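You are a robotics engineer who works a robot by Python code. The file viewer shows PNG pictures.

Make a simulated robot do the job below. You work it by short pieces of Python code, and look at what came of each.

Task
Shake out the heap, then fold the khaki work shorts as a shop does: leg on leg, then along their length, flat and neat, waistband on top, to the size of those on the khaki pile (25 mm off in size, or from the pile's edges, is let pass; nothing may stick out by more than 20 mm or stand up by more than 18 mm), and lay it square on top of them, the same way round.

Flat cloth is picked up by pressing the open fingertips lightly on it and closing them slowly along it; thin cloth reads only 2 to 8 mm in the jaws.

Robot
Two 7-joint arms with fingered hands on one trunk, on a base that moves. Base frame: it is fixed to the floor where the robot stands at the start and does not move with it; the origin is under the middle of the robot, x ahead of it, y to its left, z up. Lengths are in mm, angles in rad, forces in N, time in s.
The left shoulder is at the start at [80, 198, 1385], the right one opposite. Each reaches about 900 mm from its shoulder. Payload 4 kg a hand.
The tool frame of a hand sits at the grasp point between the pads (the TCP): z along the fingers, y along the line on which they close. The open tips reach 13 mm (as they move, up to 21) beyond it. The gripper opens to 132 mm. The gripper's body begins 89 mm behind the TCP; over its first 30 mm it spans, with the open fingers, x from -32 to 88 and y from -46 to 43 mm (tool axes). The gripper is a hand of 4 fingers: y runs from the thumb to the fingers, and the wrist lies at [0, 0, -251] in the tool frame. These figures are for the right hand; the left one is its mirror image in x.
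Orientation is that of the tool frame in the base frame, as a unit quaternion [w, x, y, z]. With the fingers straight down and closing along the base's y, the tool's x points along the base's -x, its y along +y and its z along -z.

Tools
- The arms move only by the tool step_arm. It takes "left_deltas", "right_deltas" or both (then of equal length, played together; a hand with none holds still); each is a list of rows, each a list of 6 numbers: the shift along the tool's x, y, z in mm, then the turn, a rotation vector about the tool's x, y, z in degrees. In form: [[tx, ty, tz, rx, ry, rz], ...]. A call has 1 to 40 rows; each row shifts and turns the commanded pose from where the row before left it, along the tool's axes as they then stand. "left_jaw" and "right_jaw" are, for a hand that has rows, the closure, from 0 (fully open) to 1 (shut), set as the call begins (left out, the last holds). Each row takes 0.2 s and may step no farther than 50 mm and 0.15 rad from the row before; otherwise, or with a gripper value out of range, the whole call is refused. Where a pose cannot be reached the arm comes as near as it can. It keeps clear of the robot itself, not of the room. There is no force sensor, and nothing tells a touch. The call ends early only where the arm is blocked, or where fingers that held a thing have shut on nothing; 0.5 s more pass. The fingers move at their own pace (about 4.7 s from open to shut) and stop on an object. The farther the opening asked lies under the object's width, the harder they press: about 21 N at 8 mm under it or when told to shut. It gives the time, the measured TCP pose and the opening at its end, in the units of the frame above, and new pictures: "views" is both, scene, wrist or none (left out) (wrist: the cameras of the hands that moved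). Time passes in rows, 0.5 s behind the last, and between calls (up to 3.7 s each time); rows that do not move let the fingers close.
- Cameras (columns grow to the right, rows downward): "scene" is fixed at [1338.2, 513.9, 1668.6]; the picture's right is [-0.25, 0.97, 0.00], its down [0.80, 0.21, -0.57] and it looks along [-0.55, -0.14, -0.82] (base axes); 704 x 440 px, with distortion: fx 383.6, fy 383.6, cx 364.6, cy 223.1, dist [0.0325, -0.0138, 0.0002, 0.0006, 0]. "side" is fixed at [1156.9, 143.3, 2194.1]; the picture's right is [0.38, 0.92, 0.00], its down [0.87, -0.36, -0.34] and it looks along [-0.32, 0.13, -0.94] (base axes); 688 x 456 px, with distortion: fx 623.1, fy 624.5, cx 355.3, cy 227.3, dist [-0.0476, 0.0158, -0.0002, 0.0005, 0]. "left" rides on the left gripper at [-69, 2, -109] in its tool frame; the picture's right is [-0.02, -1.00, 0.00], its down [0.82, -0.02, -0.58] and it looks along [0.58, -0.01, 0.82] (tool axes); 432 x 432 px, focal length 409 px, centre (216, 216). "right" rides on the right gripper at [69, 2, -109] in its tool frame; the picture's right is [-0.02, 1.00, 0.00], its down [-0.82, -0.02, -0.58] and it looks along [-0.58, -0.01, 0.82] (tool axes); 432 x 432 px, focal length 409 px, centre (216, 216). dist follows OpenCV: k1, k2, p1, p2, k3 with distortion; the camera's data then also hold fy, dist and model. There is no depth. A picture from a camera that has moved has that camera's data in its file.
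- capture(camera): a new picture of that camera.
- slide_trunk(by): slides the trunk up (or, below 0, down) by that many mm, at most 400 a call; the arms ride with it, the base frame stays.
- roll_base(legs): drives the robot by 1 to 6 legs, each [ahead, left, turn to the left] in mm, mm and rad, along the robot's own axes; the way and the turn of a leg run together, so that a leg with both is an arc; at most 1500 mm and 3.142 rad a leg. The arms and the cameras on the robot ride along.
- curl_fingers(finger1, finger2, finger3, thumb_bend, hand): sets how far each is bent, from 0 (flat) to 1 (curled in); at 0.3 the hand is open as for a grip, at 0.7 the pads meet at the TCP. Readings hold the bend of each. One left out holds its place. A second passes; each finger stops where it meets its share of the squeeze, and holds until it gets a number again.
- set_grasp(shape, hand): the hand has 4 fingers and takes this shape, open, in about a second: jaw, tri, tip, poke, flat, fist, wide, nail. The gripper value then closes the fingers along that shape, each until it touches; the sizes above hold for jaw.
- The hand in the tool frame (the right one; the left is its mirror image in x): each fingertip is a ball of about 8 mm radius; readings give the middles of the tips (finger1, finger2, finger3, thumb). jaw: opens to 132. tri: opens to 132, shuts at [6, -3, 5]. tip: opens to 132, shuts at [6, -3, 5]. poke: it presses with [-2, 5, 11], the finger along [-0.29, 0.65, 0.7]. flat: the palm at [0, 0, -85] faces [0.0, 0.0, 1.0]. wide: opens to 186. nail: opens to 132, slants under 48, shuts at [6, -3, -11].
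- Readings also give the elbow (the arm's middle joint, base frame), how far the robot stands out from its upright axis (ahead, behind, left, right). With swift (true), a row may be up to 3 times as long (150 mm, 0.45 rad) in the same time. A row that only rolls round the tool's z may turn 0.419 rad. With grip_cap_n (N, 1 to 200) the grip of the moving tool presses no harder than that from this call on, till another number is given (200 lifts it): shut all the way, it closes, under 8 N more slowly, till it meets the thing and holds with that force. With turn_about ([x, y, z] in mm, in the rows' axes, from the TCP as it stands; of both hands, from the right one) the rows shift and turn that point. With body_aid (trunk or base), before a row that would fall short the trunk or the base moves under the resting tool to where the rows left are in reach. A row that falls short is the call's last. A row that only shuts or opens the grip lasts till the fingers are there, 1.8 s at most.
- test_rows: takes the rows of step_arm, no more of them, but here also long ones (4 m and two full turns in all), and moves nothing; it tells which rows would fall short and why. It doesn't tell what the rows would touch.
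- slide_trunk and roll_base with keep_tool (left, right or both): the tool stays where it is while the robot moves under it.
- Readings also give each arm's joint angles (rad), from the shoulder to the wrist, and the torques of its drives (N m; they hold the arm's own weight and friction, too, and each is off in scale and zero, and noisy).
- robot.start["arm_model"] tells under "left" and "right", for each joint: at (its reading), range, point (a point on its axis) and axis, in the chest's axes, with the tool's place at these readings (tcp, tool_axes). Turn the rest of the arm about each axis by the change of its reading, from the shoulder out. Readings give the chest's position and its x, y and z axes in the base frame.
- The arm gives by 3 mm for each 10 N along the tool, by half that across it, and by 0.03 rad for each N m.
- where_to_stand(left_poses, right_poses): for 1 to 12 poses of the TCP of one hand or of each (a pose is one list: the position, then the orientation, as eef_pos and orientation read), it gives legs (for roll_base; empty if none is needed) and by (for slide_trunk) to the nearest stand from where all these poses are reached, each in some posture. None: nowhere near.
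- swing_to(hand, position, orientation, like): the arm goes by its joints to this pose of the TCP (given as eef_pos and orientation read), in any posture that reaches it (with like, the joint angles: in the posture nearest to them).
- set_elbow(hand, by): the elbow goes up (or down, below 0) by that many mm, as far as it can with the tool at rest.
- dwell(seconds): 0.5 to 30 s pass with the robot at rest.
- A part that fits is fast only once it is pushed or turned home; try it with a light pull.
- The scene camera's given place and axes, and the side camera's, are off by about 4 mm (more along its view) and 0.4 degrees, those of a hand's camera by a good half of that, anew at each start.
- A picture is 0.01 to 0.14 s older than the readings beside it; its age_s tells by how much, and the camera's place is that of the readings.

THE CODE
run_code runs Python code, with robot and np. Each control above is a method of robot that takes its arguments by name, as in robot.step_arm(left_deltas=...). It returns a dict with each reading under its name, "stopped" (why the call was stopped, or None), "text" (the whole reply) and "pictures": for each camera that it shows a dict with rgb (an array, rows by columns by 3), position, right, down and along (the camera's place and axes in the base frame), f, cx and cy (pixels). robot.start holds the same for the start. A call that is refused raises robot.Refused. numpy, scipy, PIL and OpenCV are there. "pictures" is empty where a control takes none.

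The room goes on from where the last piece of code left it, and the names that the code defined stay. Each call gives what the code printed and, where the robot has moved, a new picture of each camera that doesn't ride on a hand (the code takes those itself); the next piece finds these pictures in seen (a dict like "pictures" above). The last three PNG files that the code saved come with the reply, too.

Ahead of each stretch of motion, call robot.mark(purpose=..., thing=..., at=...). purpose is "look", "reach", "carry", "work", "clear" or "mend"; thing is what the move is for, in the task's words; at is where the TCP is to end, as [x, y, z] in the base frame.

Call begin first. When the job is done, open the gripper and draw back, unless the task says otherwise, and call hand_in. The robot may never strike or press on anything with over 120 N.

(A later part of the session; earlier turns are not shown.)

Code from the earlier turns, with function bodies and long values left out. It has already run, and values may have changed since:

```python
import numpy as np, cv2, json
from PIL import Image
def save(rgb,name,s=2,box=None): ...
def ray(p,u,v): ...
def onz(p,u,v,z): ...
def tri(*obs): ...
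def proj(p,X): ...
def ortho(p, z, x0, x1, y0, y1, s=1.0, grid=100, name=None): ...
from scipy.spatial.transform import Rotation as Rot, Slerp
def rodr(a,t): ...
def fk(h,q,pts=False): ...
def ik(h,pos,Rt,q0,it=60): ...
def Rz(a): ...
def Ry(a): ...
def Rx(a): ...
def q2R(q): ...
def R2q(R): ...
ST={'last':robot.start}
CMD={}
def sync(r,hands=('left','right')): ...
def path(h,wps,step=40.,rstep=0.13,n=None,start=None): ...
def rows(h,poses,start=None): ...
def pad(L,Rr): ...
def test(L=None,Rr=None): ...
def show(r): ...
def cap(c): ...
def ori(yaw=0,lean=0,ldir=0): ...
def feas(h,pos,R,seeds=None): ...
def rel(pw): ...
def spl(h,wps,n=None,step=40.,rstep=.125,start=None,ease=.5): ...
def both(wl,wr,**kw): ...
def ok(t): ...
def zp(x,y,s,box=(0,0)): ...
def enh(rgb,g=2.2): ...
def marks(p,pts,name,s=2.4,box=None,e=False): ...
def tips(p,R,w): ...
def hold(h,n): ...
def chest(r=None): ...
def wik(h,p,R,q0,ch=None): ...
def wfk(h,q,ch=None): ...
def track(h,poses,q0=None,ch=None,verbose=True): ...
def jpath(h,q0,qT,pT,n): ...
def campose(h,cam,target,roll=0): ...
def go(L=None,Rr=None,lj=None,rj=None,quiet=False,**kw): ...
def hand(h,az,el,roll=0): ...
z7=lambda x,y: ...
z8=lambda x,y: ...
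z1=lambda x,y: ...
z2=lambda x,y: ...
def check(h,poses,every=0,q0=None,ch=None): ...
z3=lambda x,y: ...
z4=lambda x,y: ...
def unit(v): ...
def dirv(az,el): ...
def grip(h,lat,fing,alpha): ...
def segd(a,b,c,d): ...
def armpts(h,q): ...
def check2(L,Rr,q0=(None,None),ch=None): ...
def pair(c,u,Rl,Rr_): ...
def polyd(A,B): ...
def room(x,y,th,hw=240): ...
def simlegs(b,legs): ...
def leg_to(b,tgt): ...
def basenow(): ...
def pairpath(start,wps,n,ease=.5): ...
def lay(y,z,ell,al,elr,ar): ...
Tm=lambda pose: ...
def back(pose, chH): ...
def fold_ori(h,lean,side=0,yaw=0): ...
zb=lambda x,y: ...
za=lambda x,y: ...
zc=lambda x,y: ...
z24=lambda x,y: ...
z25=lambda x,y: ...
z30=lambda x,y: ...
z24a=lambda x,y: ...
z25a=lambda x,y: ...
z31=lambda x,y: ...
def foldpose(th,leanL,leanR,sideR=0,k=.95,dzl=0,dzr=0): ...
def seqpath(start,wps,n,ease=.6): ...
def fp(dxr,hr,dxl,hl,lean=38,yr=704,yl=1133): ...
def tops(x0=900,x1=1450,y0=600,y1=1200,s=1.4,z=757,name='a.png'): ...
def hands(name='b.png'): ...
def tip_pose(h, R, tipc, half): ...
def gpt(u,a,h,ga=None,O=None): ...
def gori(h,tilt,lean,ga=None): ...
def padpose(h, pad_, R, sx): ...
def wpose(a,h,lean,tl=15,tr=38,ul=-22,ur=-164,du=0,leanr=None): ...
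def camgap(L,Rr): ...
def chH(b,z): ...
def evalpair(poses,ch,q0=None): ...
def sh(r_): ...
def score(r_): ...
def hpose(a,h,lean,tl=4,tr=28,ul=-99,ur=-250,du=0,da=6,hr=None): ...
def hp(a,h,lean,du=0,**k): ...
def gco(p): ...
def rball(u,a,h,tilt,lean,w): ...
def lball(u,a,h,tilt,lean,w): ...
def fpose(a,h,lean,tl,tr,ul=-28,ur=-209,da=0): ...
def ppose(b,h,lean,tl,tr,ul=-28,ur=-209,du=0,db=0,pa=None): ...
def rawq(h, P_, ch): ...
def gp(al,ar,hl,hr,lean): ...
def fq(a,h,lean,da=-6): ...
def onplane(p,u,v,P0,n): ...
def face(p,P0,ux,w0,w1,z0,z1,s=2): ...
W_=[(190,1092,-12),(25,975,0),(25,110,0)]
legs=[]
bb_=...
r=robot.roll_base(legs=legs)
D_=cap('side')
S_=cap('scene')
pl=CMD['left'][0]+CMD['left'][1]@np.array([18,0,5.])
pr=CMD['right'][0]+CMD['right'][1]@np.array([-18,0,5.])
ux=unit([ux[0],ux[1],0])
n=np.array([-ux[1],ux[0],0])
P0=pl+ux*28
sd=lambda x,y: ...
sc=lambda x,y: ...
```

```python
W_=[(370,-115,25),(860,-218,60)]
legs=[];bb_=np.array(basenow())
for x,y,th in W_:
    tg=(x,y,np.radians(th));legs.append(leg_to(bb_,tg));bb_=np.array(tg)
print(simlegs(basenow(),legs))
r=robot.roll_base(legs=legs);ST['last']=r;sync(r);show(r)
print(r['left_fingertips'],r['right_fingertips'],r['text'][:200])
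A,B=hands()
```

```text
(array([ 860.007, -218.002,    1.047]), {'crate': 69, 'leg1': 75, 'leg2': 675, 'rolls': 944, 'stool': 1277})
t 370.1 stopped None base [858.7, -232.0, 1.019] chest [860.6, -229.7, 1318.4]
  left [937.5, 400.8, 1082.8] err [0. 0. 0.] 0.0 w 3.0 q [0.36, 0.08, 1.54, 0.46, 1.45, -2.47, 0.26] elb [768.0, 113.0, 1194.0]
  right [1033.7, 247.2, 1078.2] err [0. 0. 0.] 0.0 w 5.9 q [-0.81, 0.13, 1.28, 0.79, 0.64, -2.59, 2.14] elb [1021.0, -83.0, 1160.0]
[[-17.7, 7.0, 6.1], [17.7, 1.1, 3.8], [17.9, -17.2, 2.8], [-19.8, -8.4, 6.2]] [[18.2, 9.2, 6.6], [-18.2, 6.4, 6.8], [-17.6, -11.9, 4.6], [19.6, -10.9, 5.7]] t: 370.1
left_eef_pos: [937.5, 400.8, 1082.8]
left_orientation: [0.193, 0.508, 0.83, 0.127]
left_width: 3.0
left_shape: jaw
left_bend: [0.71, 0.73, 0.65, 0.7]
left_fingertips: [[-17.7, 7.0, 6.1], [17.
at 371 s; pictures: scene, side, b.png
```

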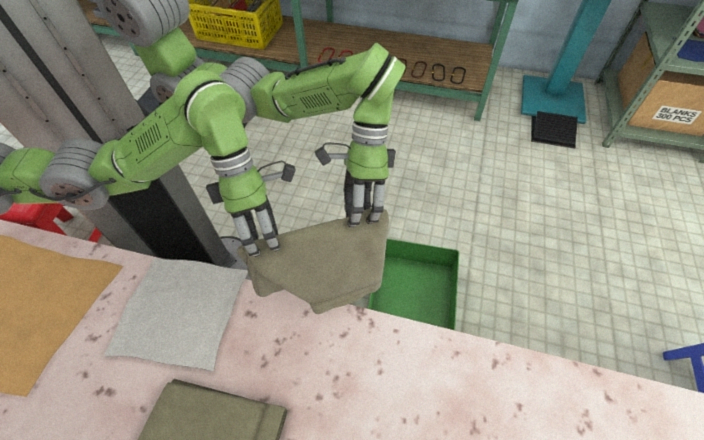

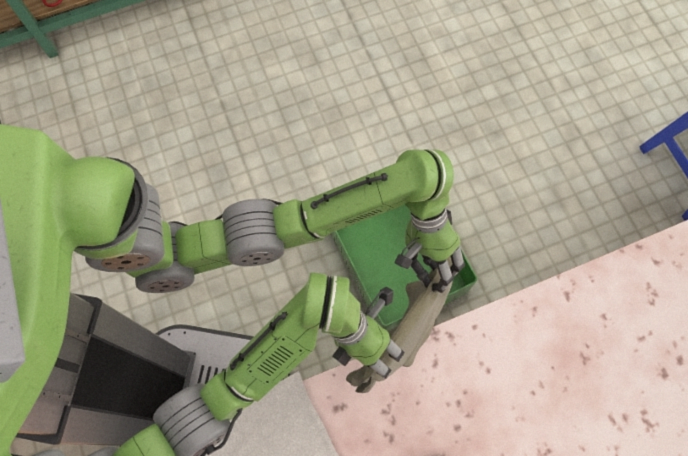

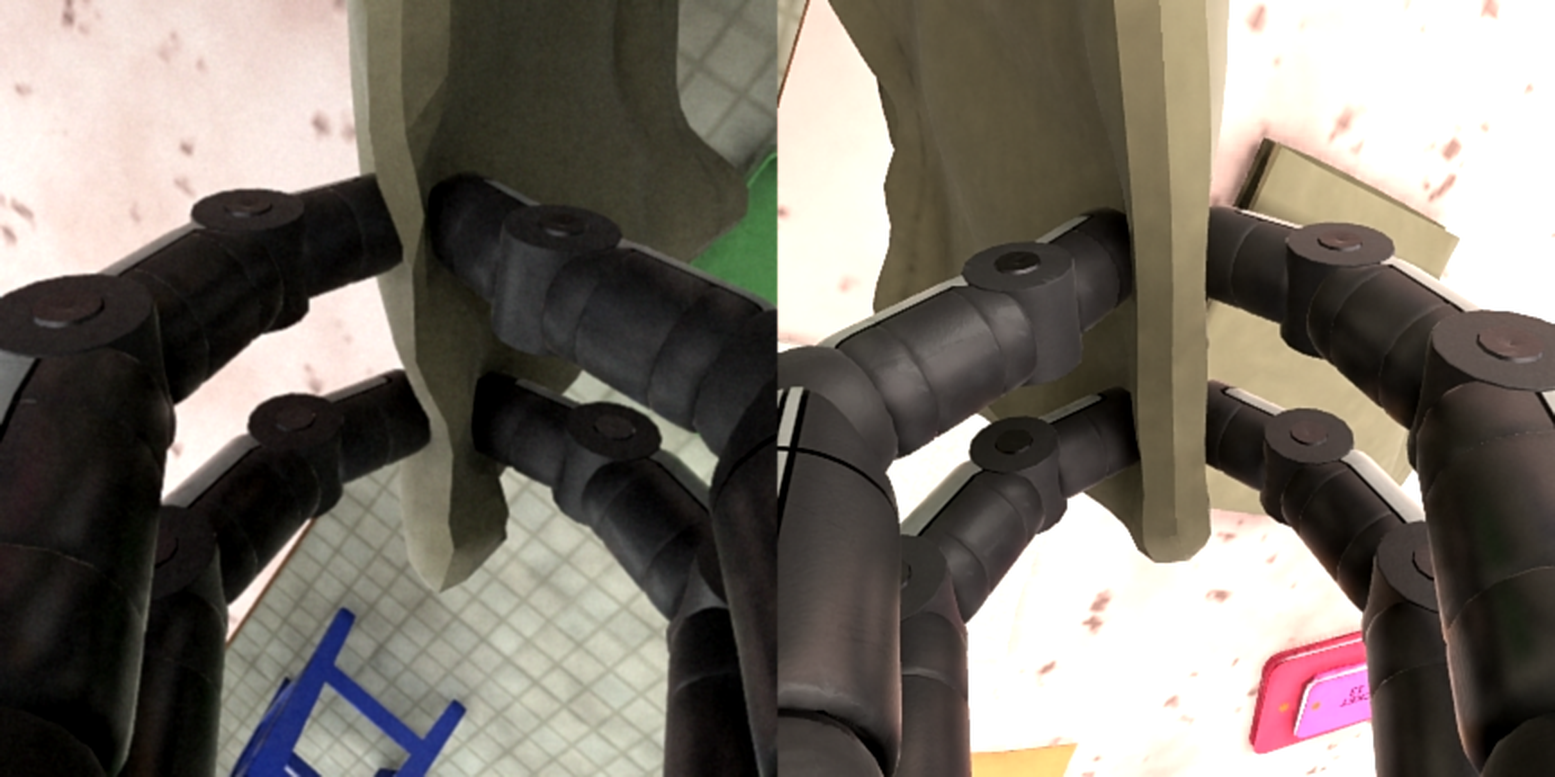

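```python
S_=cap('scene')
for z in (779,):
    print([onz(B,*zp(x-777.6,y,1.8),z).round(0).tolist() for x,y in [(1275,143),(1458,238),(1442,272),(1215,507),(1262,513),(1210,345),(1240,207)]])
print(onz(B,*zp(1266-777.6,138,1.8),765).round())
Image.fromarray(np.hstack([ortho(B,779,1200,1600,-20,380,2,grid=20),ortho(S_,779,1200,1600,-20,380,2,grid=20)])).save('a.png')
```

```text
[[1234.0, 307.0, 779.0], [1421.0, 311.0, 779.0], [1425.0, 284.0, 779.0], [1337.0, 45.0, 779.0], [1387.0, 47.0, 779.0], [1260.0, 171.0, 779.0], [1231.0, 263.0, 779.0]]
[1235.  308.  765.]
at 373 s; pictures: a.png
```

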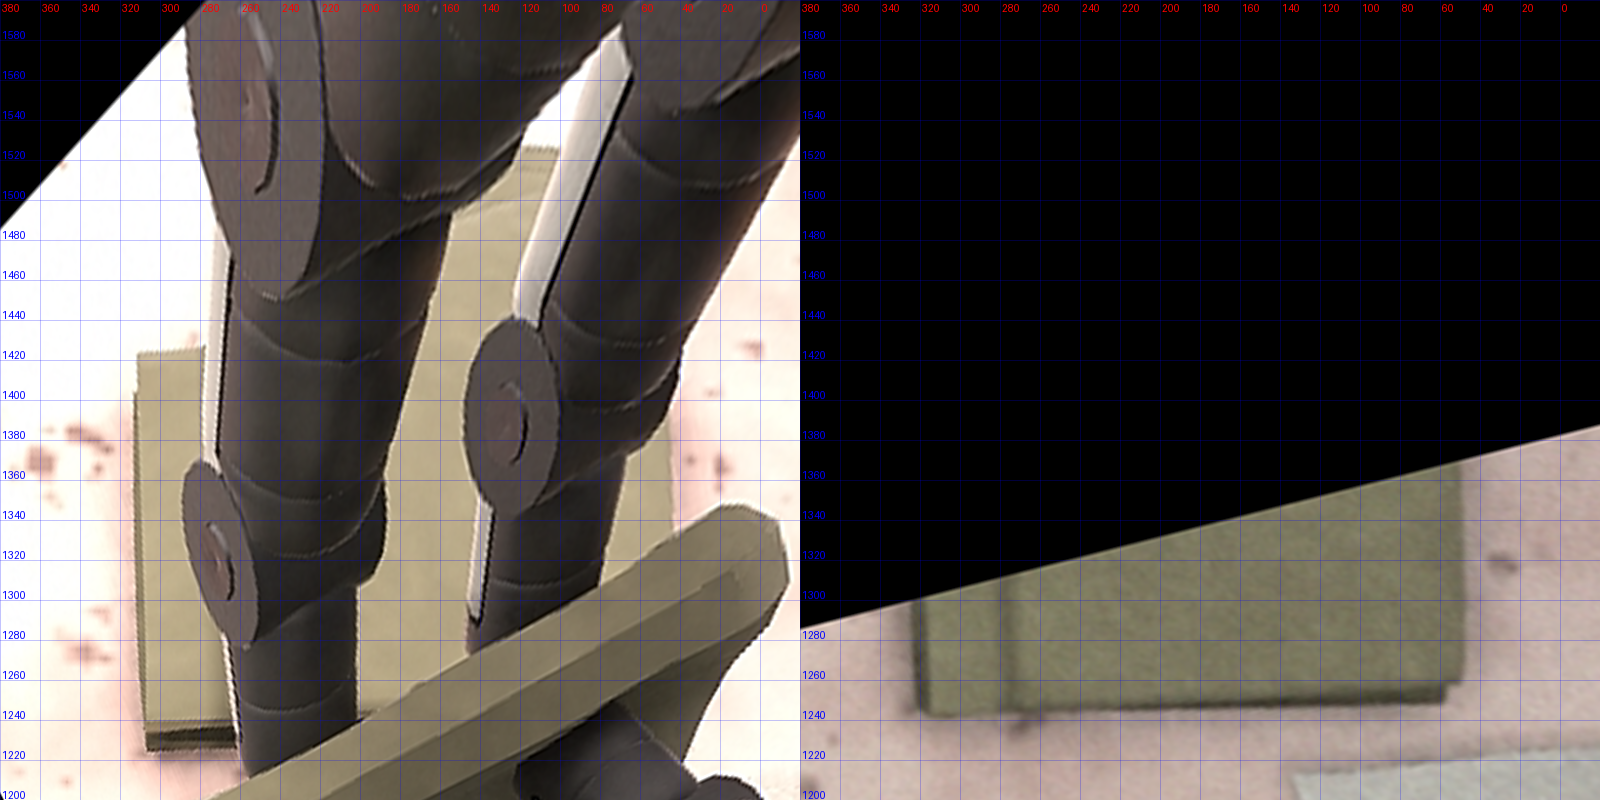

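```python
PO=np.array([1250.,42.,0]);PA=2.4
def pp(b,h,lean,du=2,db=-6,tl=-17,tr=0): return ppose(b,h,lean,tl,tr,du=du,db=db)
st=(CMD['left'],CMD['right'])
S0=pp(345,292,46)
def interp(a,b,t,dp=(0,0,0)):
    ca=(a[0][0]+a[1][0])/2;cb=(b[0][0]+b[1][0])/2;c=ca+(cb-ca)*t+np.array(dp)
    ua=a[0][0]-a[1][0];ub=b[0][0]-b[1][0];u=unit(ua*(1-t)+ub*t)*(np.linalg.norm(ua)*(1-t)+np.linalg.norm(ub)*t)
    Rs=[Slerp([0,1],Rot.from_matrix([a[k_][1],b[k_][1]]))(t).as_matrix() for k_ in(0,1)]
    return (c+u/2,Rs[0]),(c-u/2,Rs[1])
print(np.linalg.norm(st[0][0]-st[1][0]).round(1),np.linalg.norm(S0[0][0]-S0[1][0]).round(1))
LS,RS=pairpath(st,[interp(st,S0,.5,(0,25,0)),S0],18)
QL,QR=check2(LS,RS);print(camgap(LS,RS).round())
lay_w=[pp(300,252,44),pp(255,206,41),pp(222,172,38),pp(180,160,36),pp(120,106,31),pp(68,54,27),pp(44,28,25)]
LL,RL_=seqpath(S0,lay_w,20,ease=.4)
check2(LL,RL_,q0=(QL[-1],QR[-1]))
t=test(LS+LL,RS+RL_)
```

```text
181.3 183.3
left n 18 maxerr 0.5 elbow x min 248 j3 x min 85 wrist dist 456..553 j5 -0.10..1.40 j6 -2.42..-1.49 j7 0.27..1.40 end [-0.51  0.49  0.91  0.53 -0.1  -1.49  1.4 ]
right n 18 maxerr 0.1 elbow x min 219 j3 x min 95 wrist dist 459..624 j5 0.52..0.96 j6 -2.54..-1.43 j7 -0.37..2.03 end [ 0.15  1.04  0.21  0.56  0.96 -1.43 -0.37]
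arm gap [181, 182, 182, 182, 182, 183, 183, 183, 183] hand dist 181..183
[37. 37. 37. 37. 38. 38. 38. 38. 38. 39. 39. 39. 39. 40. 40. 41. 41. 42.]
left n 20 maxerr 0.5 elbow x min 191 j3 x min 94 wrist dist 533..567 j5 -0.11..-0.03 j6 -1.57..-1.42 j7 1.43..1.97 end [-0.94  0.18  0.8   0.53 -0.03 -1.42  1.97]
right n 20 maxerr 0.5 elbow x min 233 j3 x min 116 wrist dist 549..617 j5 0.93..1.03 j6 -1.79..-1.47 j7 -0.53..-0.33 end [ 0.47  0.25  0.41  1.01  0.93 -1.76 -0.53]
arm gap [183, 183, 183, 181, 174, 165, 157, 149, 141, 135] hand dist 183..183
every row is in reach
left fingertips at the last pose, as now bent (base frame): [[1312.0, 91.0, 819.0], [1277.0, 87.0, 808.0], [1278.0, 71.0, 801.0], [1314.0, 77.0, 812.0]]
right fingertips at the last pose, as now bent (base frame): [[1459.0, 97.0, 811.0], [1495.0, 97.0, 810.0], [1496.0, 79.0, 803.0], [1459.0, 79.0, 803.0]]
at 373 s; pictures: scene, side
```

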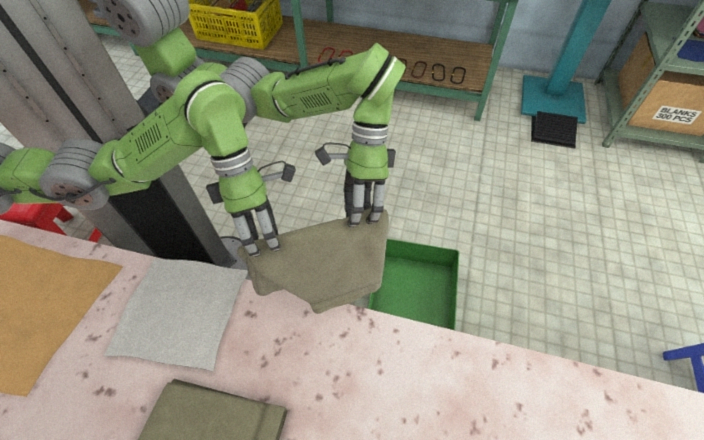

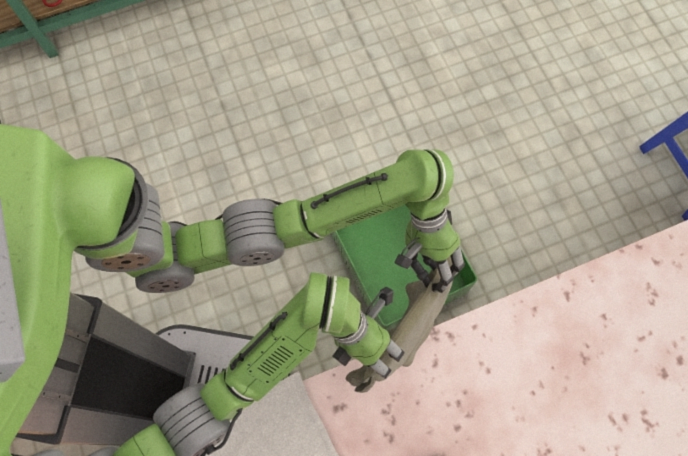

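```python
def pp(b,h,lean,du=2,db=-6,tl=-17,tr=0): return ppose(b,h,lean,tl,tr,ur=-207,du=du,db=db)
S0=pp(345,292,46)
LS,RS=pairpath(st,[interp(st,S0,.5,(0,25,0)),S0],20,ease=.9)
r=go(LS,RS)
A,B=hands();S_=cap('scene');D_=cap('side')
print(r['left_fingertips'],r['right_fingertips'])
```

```text
t 378.6 stopped None base [858.7, -232.0, 1.019] chest [863.6, -230.0, 1314.8]
  left [1281.6, 381.6, 1077.5] err [ 0.   0.2 -0.5] 0.2 w 3.0 q [-0.51, 0.47, 0.97, 0.48, -0.1, -1.48, 1.4] elb [949.0, 57.0, 1178.0]
  right [1462.7, 386.8, 1075.2] err [-0.1  0.2  0.7] 0.3 w 5.7 q [0.14, 1.0, 0.27, 0.55, 0.96, -1.45, -0.34] elb [1271.0, -30.0, 1211.0]
[[-17.7, 7.0, 6.1], [17.7, 1.1, 3.8], [17.9, -17.2, 2.8], [-19.8, -8.4, 6.2]] [[18.2, 9.2, 6.6], [-18.2, 6.4, 6.8], [-18.2, -10.5, 4.1], [19.6, -10.9, 5.7]]
at 380 s; pictures: scene, side, b.png
```

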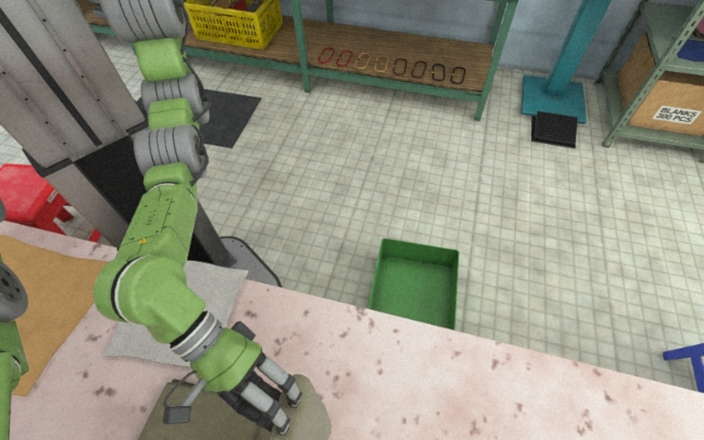

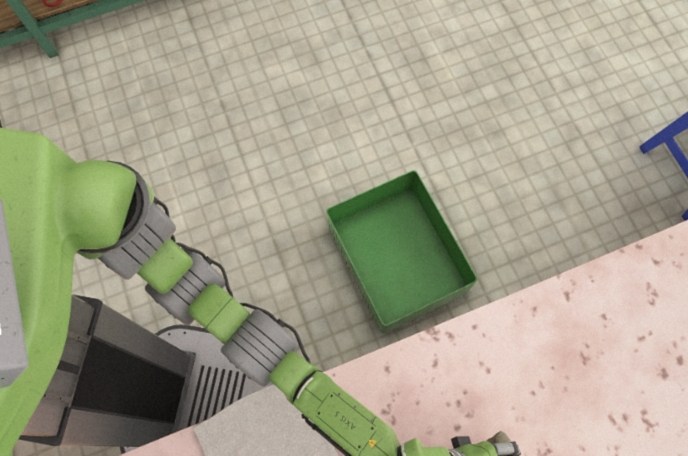

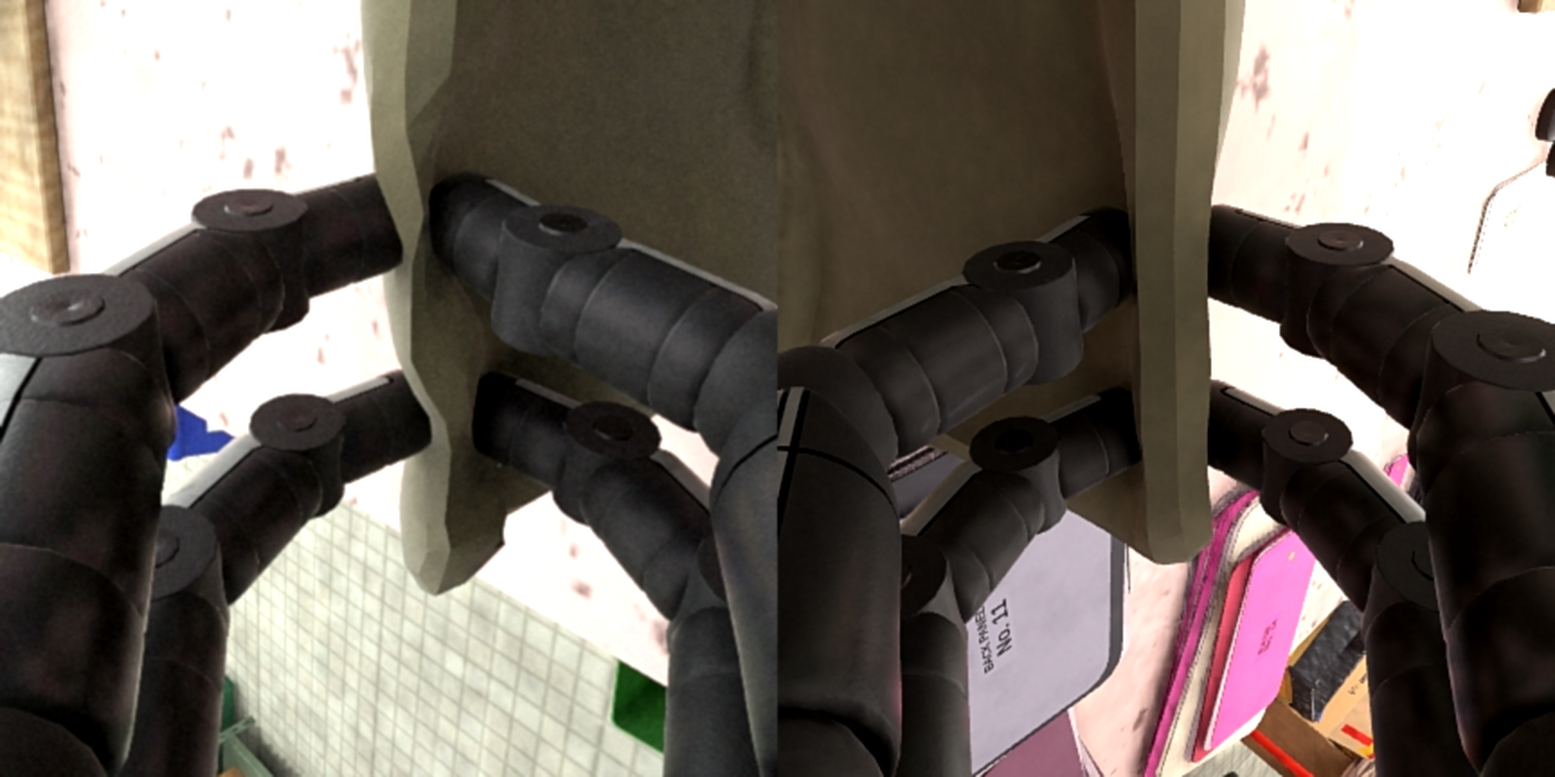

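```python
lay_w=[pp(300,252,44),pp(255,206,41),pp(222,172,38),pp(180,160,36),pp(120,106,31),pp(85,70,28)]
LL,RL_=seqpath((CMD['left'],CMD['right']),lay_w,18,ease=.5)
t=test(LL,RL_)
if ok(t):
    r=go(LL,RL_)
    A,B=hands();S_=cap('scene');D_=cap('side')
    ortho(S_,788,1180,1380,-20,440,3,grid=20,name='a.png');
```

```text
every row is in reach
left fingertips at the last pose, as now bent (base frame): [[1310.0, 131.0, 861.0], [1275.0, 128.0, 850.0], [1276.0, 113.0, 842.0], [1312.0, 118.0, 853.0]]
right fingertips at the last pose, as now bent (base frame): [[1455.0, 138.0, 853.0], [1491.0, 138.0, 852.0], [1492.0, 121.0, 846.0], [1455.0, 120.0, 845.0]]
t 384.3 stopped None base [858.7, -232.0, 1.019] chest [863.2, -232.4, 1320.6]
  left [1292.1, 124.6, 857.5] err [-0.2  0.5 -0.4] 0.2 w 3.0 q [-0.88, 0.13, 0.94, 0.51, -0.04, -1.46, 1.9] elb [918.0, -36.0, 1105.0]
  right [1472.8, 127.0, 854.0] err [-0.8 -1.1  0.6] 0.4 w 5.7 q [0.42, 0.24, 0.53, 0.97, 0.96, -1.76, -0.45] elb [1220.0, -167.0, 1062.0]
at 385 s; pictures: scene, side, b.png, a.png
```

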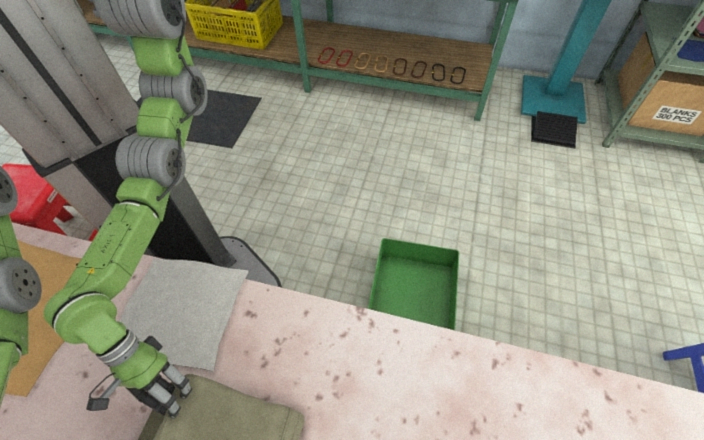

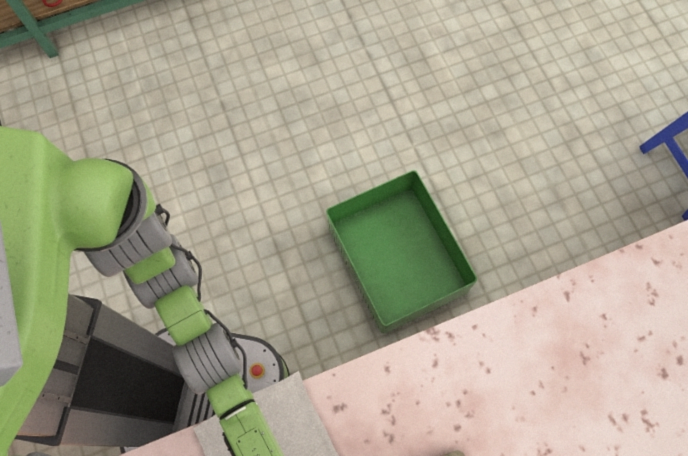

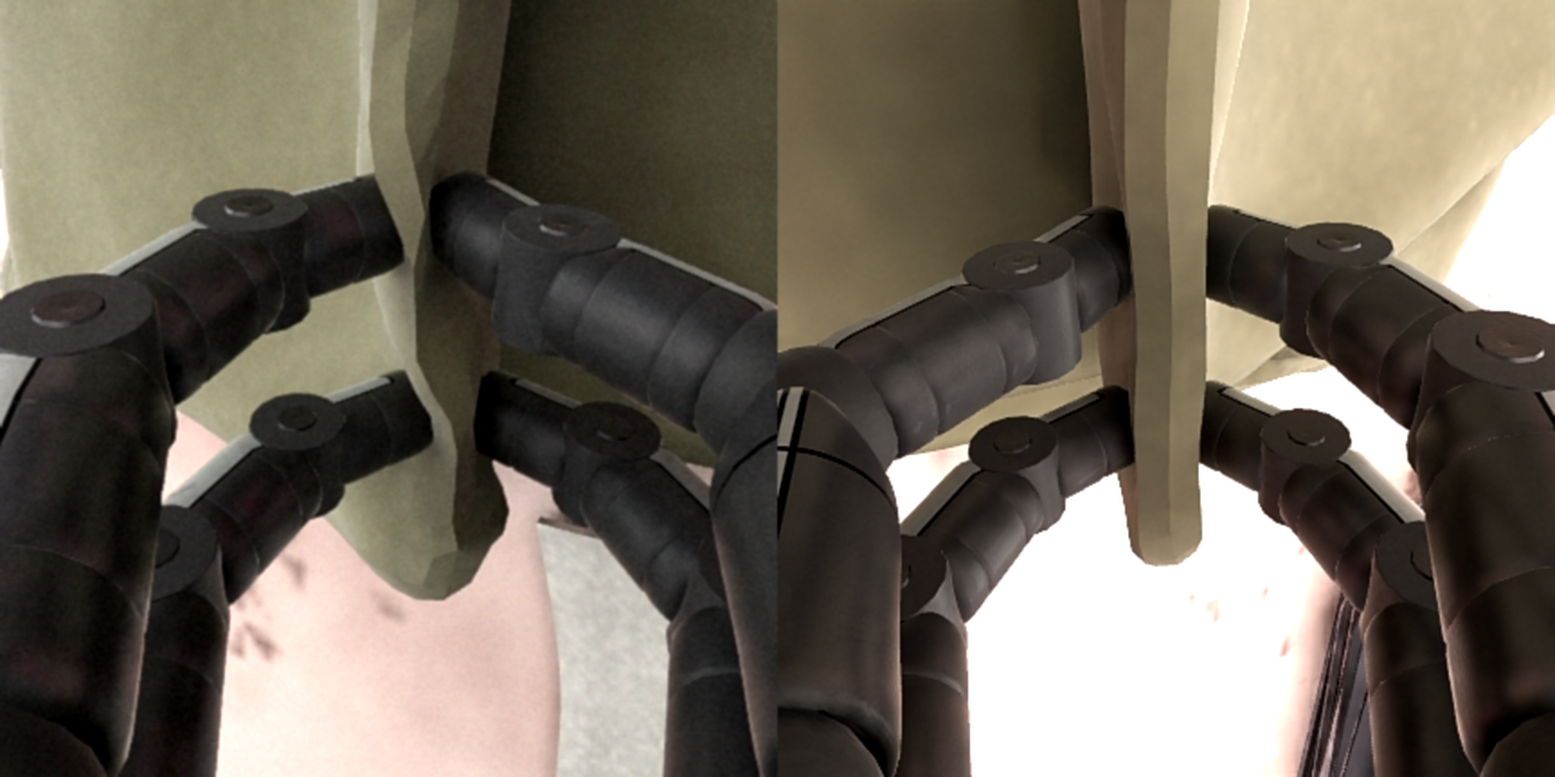

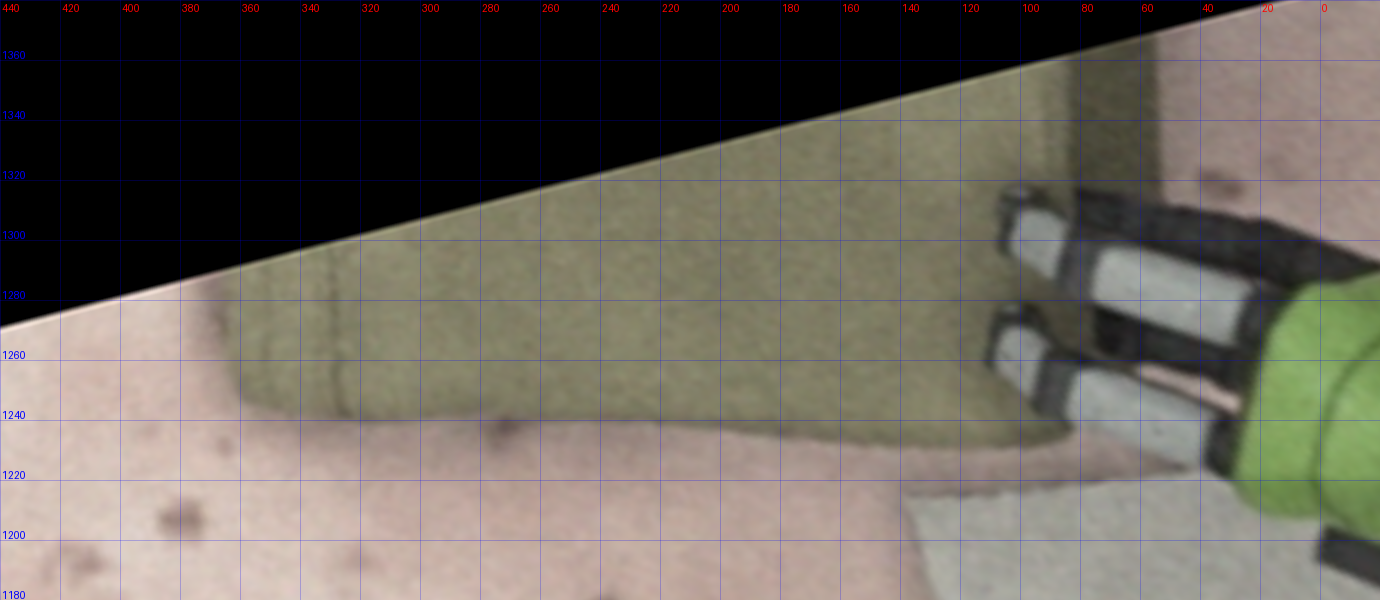

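```python
lay_w=[pp(52,42,27,du=10),pp(22,22,26,du=11)]
LL,RL_=seqpath((CMD['left'],CMD['right']),lay_w,8,ease=.7)
check2(LL,RL_)
t=test(LL,RL_)
if ok(t):
    r=go(LL,RL_)
    A,B=hands();S_=cap('scene');D_=cap('side')
    ortho(S_,788,1180,1380,-20,440,3,grid=20,name='a.png');
```

```text
left n 8 maxerr 0.2 elbow x min 189 j3 x min 94 wrist dist 554..578 j5 -0.09..-0.04 j6 -1.45..-1.38 j7 1.91..2.03 end [-0.99  0.23  0.79  0.43 -0.09 -1.38  2.03]
right n 8 maxerr 0.2 elbow x min 223 j3 x min 108 wrist dist 550..555 j5 0.94..0.95 j6 -1.76..-1.73 j7 -0.60..-0.47 end [ 0.52  0.2   0.47  0.97  0.94 -1.73 -0.6 ]
arm gap [142, 136, 128, 122] hand dist 181..181
every row is in reach
left fingertips at the last pose, as now bent (base frame): [[1322.0, 69.0, 813.0], [1287.0, 66.0, 802.0], [1288.0, 50.0, 794.0], [1324.0, 56.0, 805.0]]
right fingertips at the last pose, as now bent (base frame): [[1467.0, 75.0, 805.0], [1503.0, 75.0, 805.0], [1503.0, 57.0, 797.0], [1466.0, 57.0, 797.0]]
t 386.7 stopped None base [858.7, -231.9, 1.019] chest [862.3, -232.4, 1320.6]
  left [1303.6, 62.3, 811.0] err [-0.4  0.4  1. ] 0.6 w 2.9 q [-0.99, 0.23, 0.79, 0.43, -0.1, -1.38, 2.04] elb [933.0, -57.0, 1100.0]
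  right [1484.1, 65.6, 807.2] err [-1.1 -0.1  1.7] 0.4 w 5.5 q [0.53, 0.2, 0.48, 0.97, 0.95, -1.74, -0.6] elb [1216.0, -191.0, 1048.0]
at 387 s; pictures: scene, side, b.png, a.png
```

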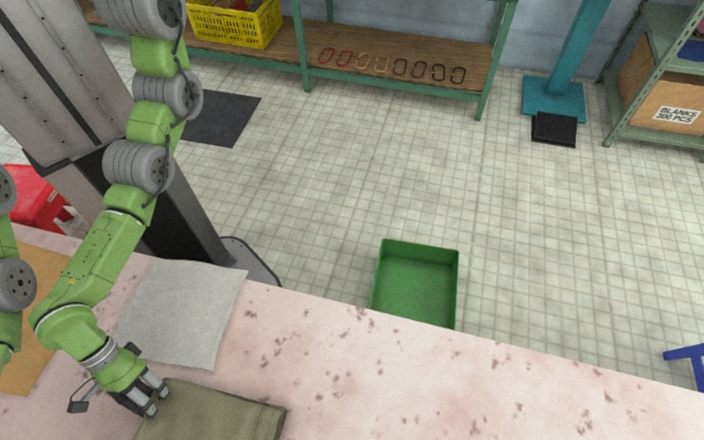

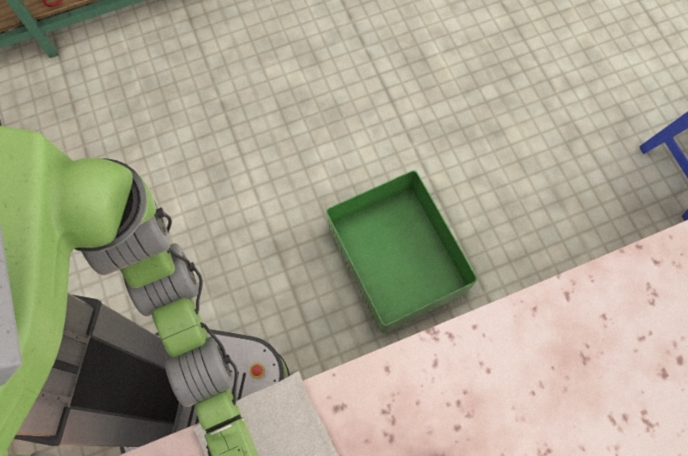

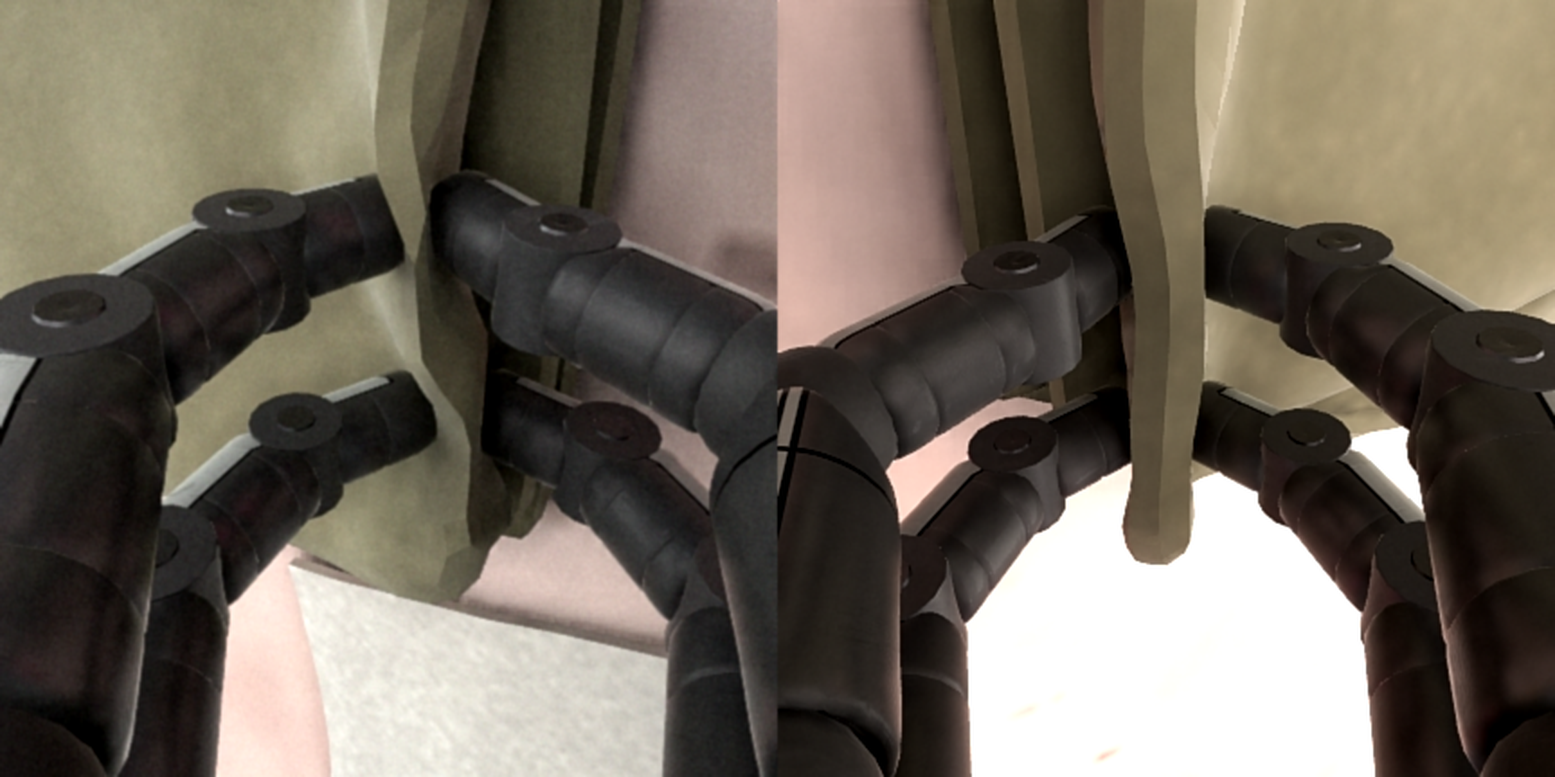

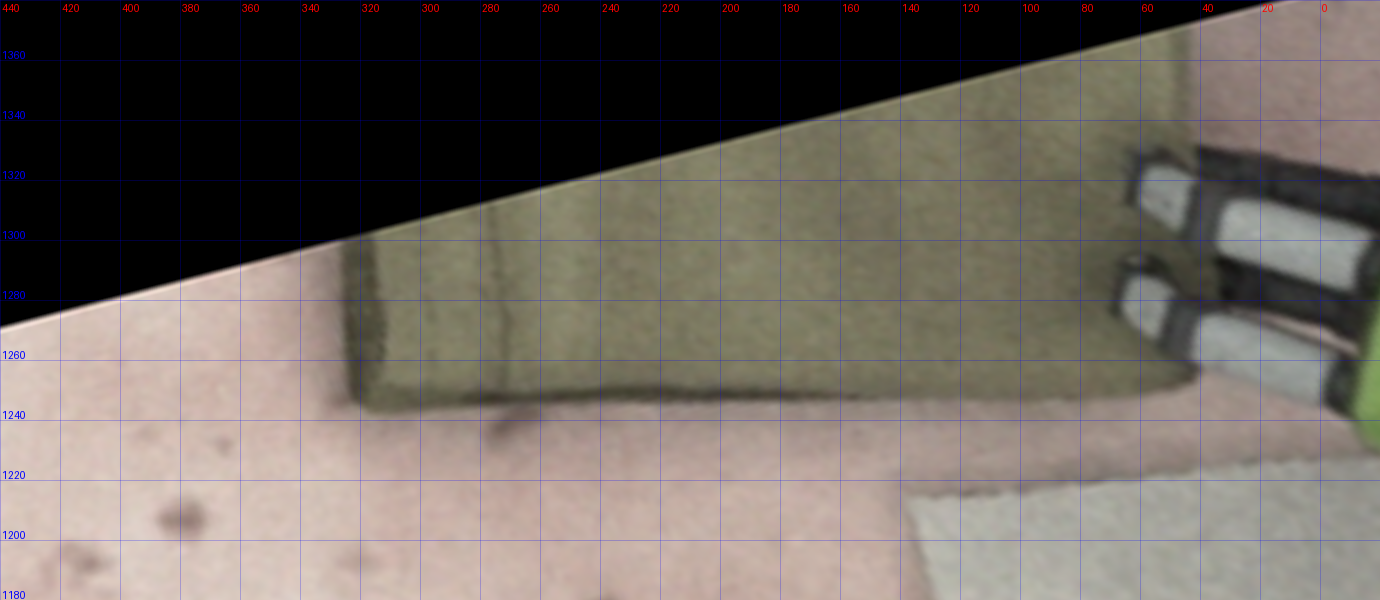

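```python
c0=pp(22,23,26,du=11)
robot.mark(purpose='clear',thing='khaki work shorts',at=pp(20,120,14,du=11)[0][0].round().tolist())
L=path('left',[(*c0[0],2),(*c0[0],5)]);Rr=path('right',[(*c0[1],2),(*c0[1],5)])
L2,R2=seqpath(c0,[pp(-2,27,17,du=11),pp(-8,62,14,du=11),pp(20,120,14,du=11)],9)
L+=L2;Rr+=R2
QL,QR=check2(L,Rr);t=test(L,Rr)
if ok(t):
    r=go(L,Rr,lj=.72,rj=.72)
    A,B=hands();S_=cap('scene');D_=cap('side')
    ortho(S_,788,1180,1380,-20,440,3,grid=20,name='a.png');
```

```text
left n 16 maxerr 0.5 elbow x min 189 j3 x min 92 wrist dist 531..579 j5 -0.09..0.29 j6 -1.67..-1.38 j7 1.96..2.03 end [-0.89  0.14  1.11  0.47  0.29 -1.67  1.96]
right n 16 maxerr 0.5 elbow x min 224 j3 x min 106 wrist dist 525..554 j5 0.86..0.98 j6 -2.18..-1.73 j7 -0.60..-0.21 end [ 0.44  0.23  0.72  0.93  0.98 -2.18 -0.21]
arm gap [120, 120, 120, 120, 121, 125, 130, 137] hand dist 181..181
every row is in reach
left fingertips at the last pose, as now bent (base frame): [[1322.0, 69.0, 910.0], [1287.0, 64.0, 900.0], [1288.0, 47.0, 895.0], [1324.0, 55.0, 906.0]]
right fingertips at the last pose, as now bent (base frame): [[1467.0, 72.0, 902.0], [1503.0, 73.0, 901.0], [1503.0, 55.0, 897.0], [1466.0, 54.0, 897.0]]
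t 391.0 stopped None base [858.7, -232.0, 1.019] chest [862.9, -232.0, 1319.5]
  left [1302.5, 61.8, 908.1] err [-1.5 -0.  -0.6] 0.2 w 37.0 q [-0.89, 0.13, 1.12, 0.47, 0.3, -1.68, 1.96] elb [924.0, -38.0, 1134.0]
  right [1484.4, 64.0, 904.4] err [-0.9 -0.7  0.5] 0.2 w 35.9 q [0.44, 0.22, 0.73, 0.95, 0.99, -2.2, -0.21] elb [1232.0, -163.0, 1087.0]
at 391 s; pictures: scene, side, b.png, a.png
```

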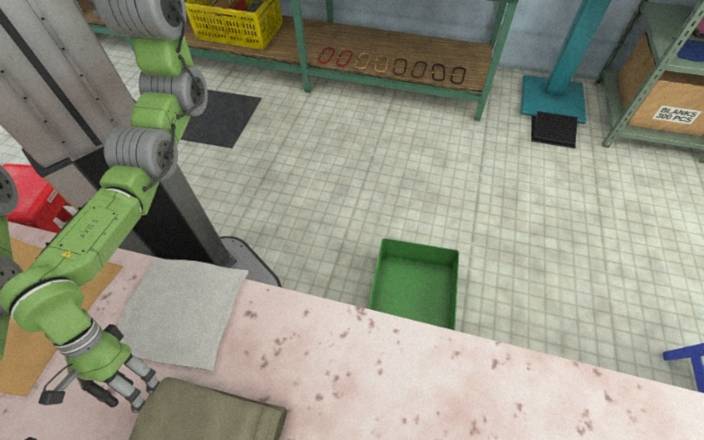

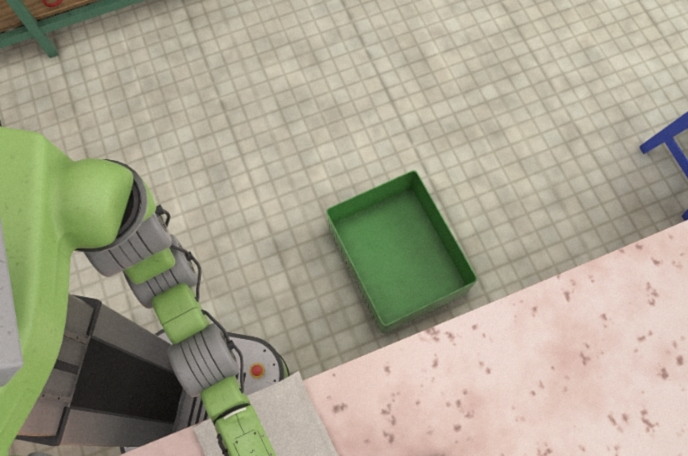

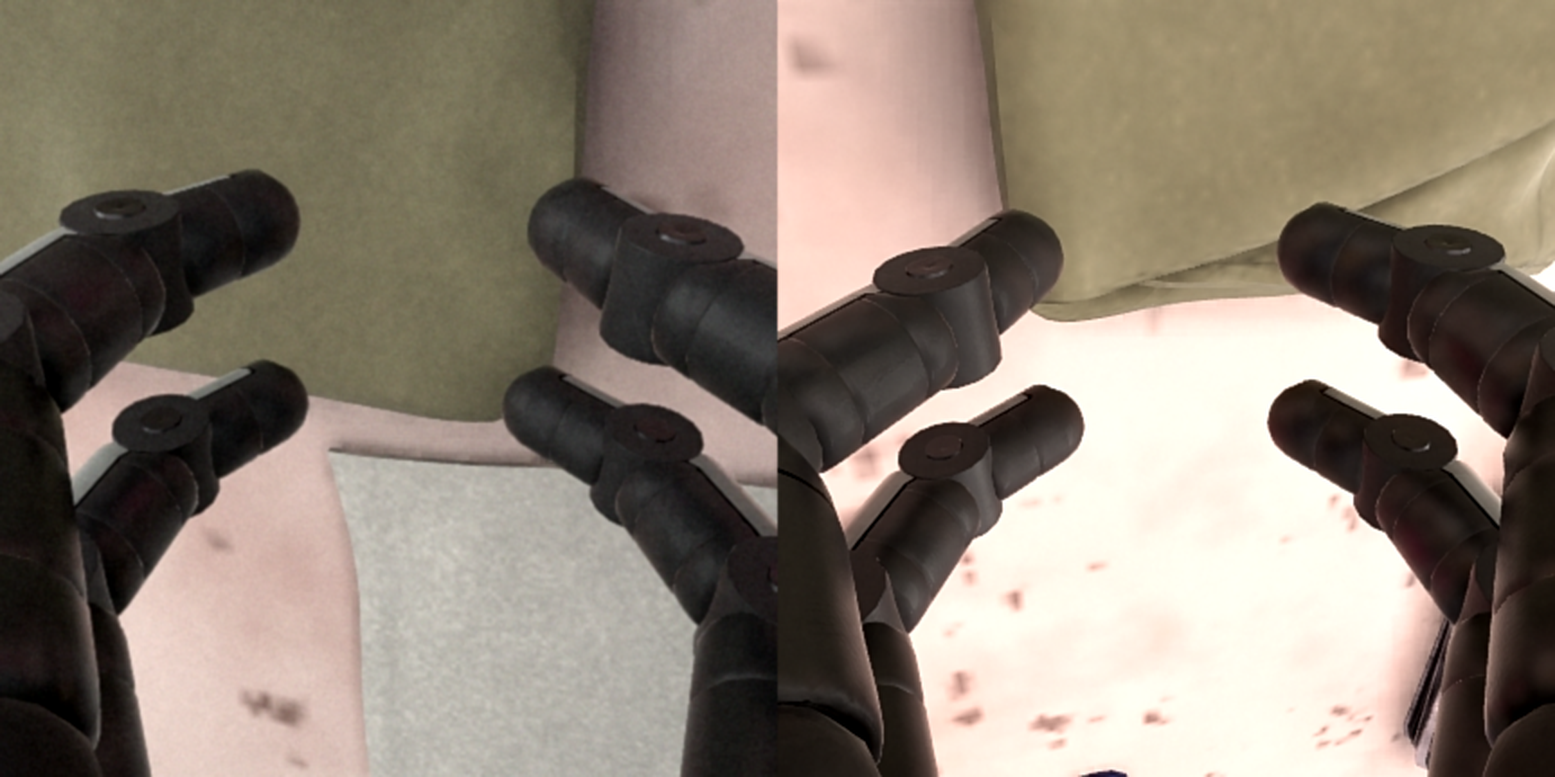

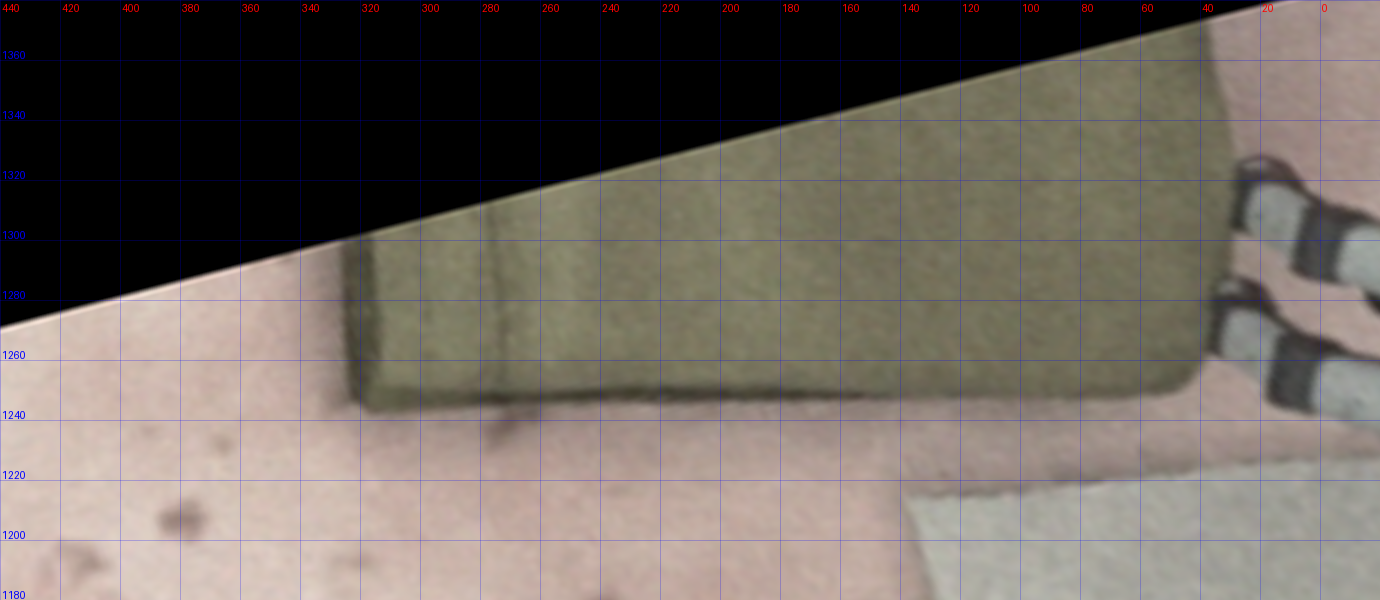

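```python
print(A['position'],B['position'])
for z in (785,795,805):
    print(z,'L',[onz(A,*zp(x,y,1.8),z).round(0).tolist() for x,y in [(583,60),(575,170),(566,290),(555,360),(495,420),(440,418),(320,398),(130,362)]])
    print(z,'R',[onz(B,*zp(x-777.6,y,1.8),z).round(0).tolist() for x,y in [(988,5),(1008,200),(1035,305),(1060,320),(1180,303),(1295,295),(1550,125),(1550,265)]])
Image.fromarray(np.hstack([ortho(A,792,1220,1580,0,260,2.4,grid=20),ortho(B,792,1220,1580,0,260,2.4,grid=20)])).save('a.png')
```

```text
[1338.7   34.2 1029.3] [1416.5   35.9 1010.8]
785 L [[1364.0, 35.0, 785.0], [1333.0, 33.0, 785.0], [1296.0, 30.0, 785.0], [1272.0, 31.0, 785.0], [1247.0, 48.0, 785.0], [1245.0, 68.0, 785.0], [1246.0, 113.0, 785.0], [1250.0, 190.0, 785.0]]
785 R [[1445.0, 43.0, 785.0], [1499.0, 43.0, 785.0], [1536.0, 48.0, 785.0], [1543.0, 56.0, 785.0], [1542.0, 99.0, 785.0], [1543.0, 144.0, 785.0], [1486.0, 233.0, 785.0], [1542.0, 253.0, 785.0]]
795 L [[1363.0, 35.0, 795.0], [1333.0, 33.0, 795.0], [1297.0, 31.0, 795.0], [1275.0, 31.0, 795.0], [1251.0, 48.0, 795.0], [1249.0, 66.0, 795.0], [1250.0, 109.0, 795.0], [1253.0, 184.0, 795.0]]
795 R [[1444.0, 43.0, 795.0], [1496.0, 43.0, 795.0], [1531.0, 47.0, 795.0], [1538.0, 55.0, 795.0], [1536.0, 96.0, 795.0], [1538.0, 139.0, 795.0], [1483.0, 224.0, 795.0], [1536.0, 244.0, 795.0]]
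805 L [[1362.0, 35.0, 805.0], [1333.0, 33.0, 805.0], [1299.0, 31.0, 805.0], [1277.0, 31.0, 805.0], [1255.0, 47.0, 805.0], [1253.0, 65.0, 805.0], [1254.0, 106.0, 805.0], [1257.0, 178.0, 805.0]]
805 R [[1443.0, 43.0, 805.0], [1492.0, 42.0, 805.0], [1526.0, 47.0, 805.0], [1532.0, 54.0, 805.0], [1530.0, 94.0, 805.0], [1532.0, 134.0, 805.0], [1480.0, 216.0, 805.0], [1531.0, 234.0, 805.0]]
at 391 s; pictures: a.png
```

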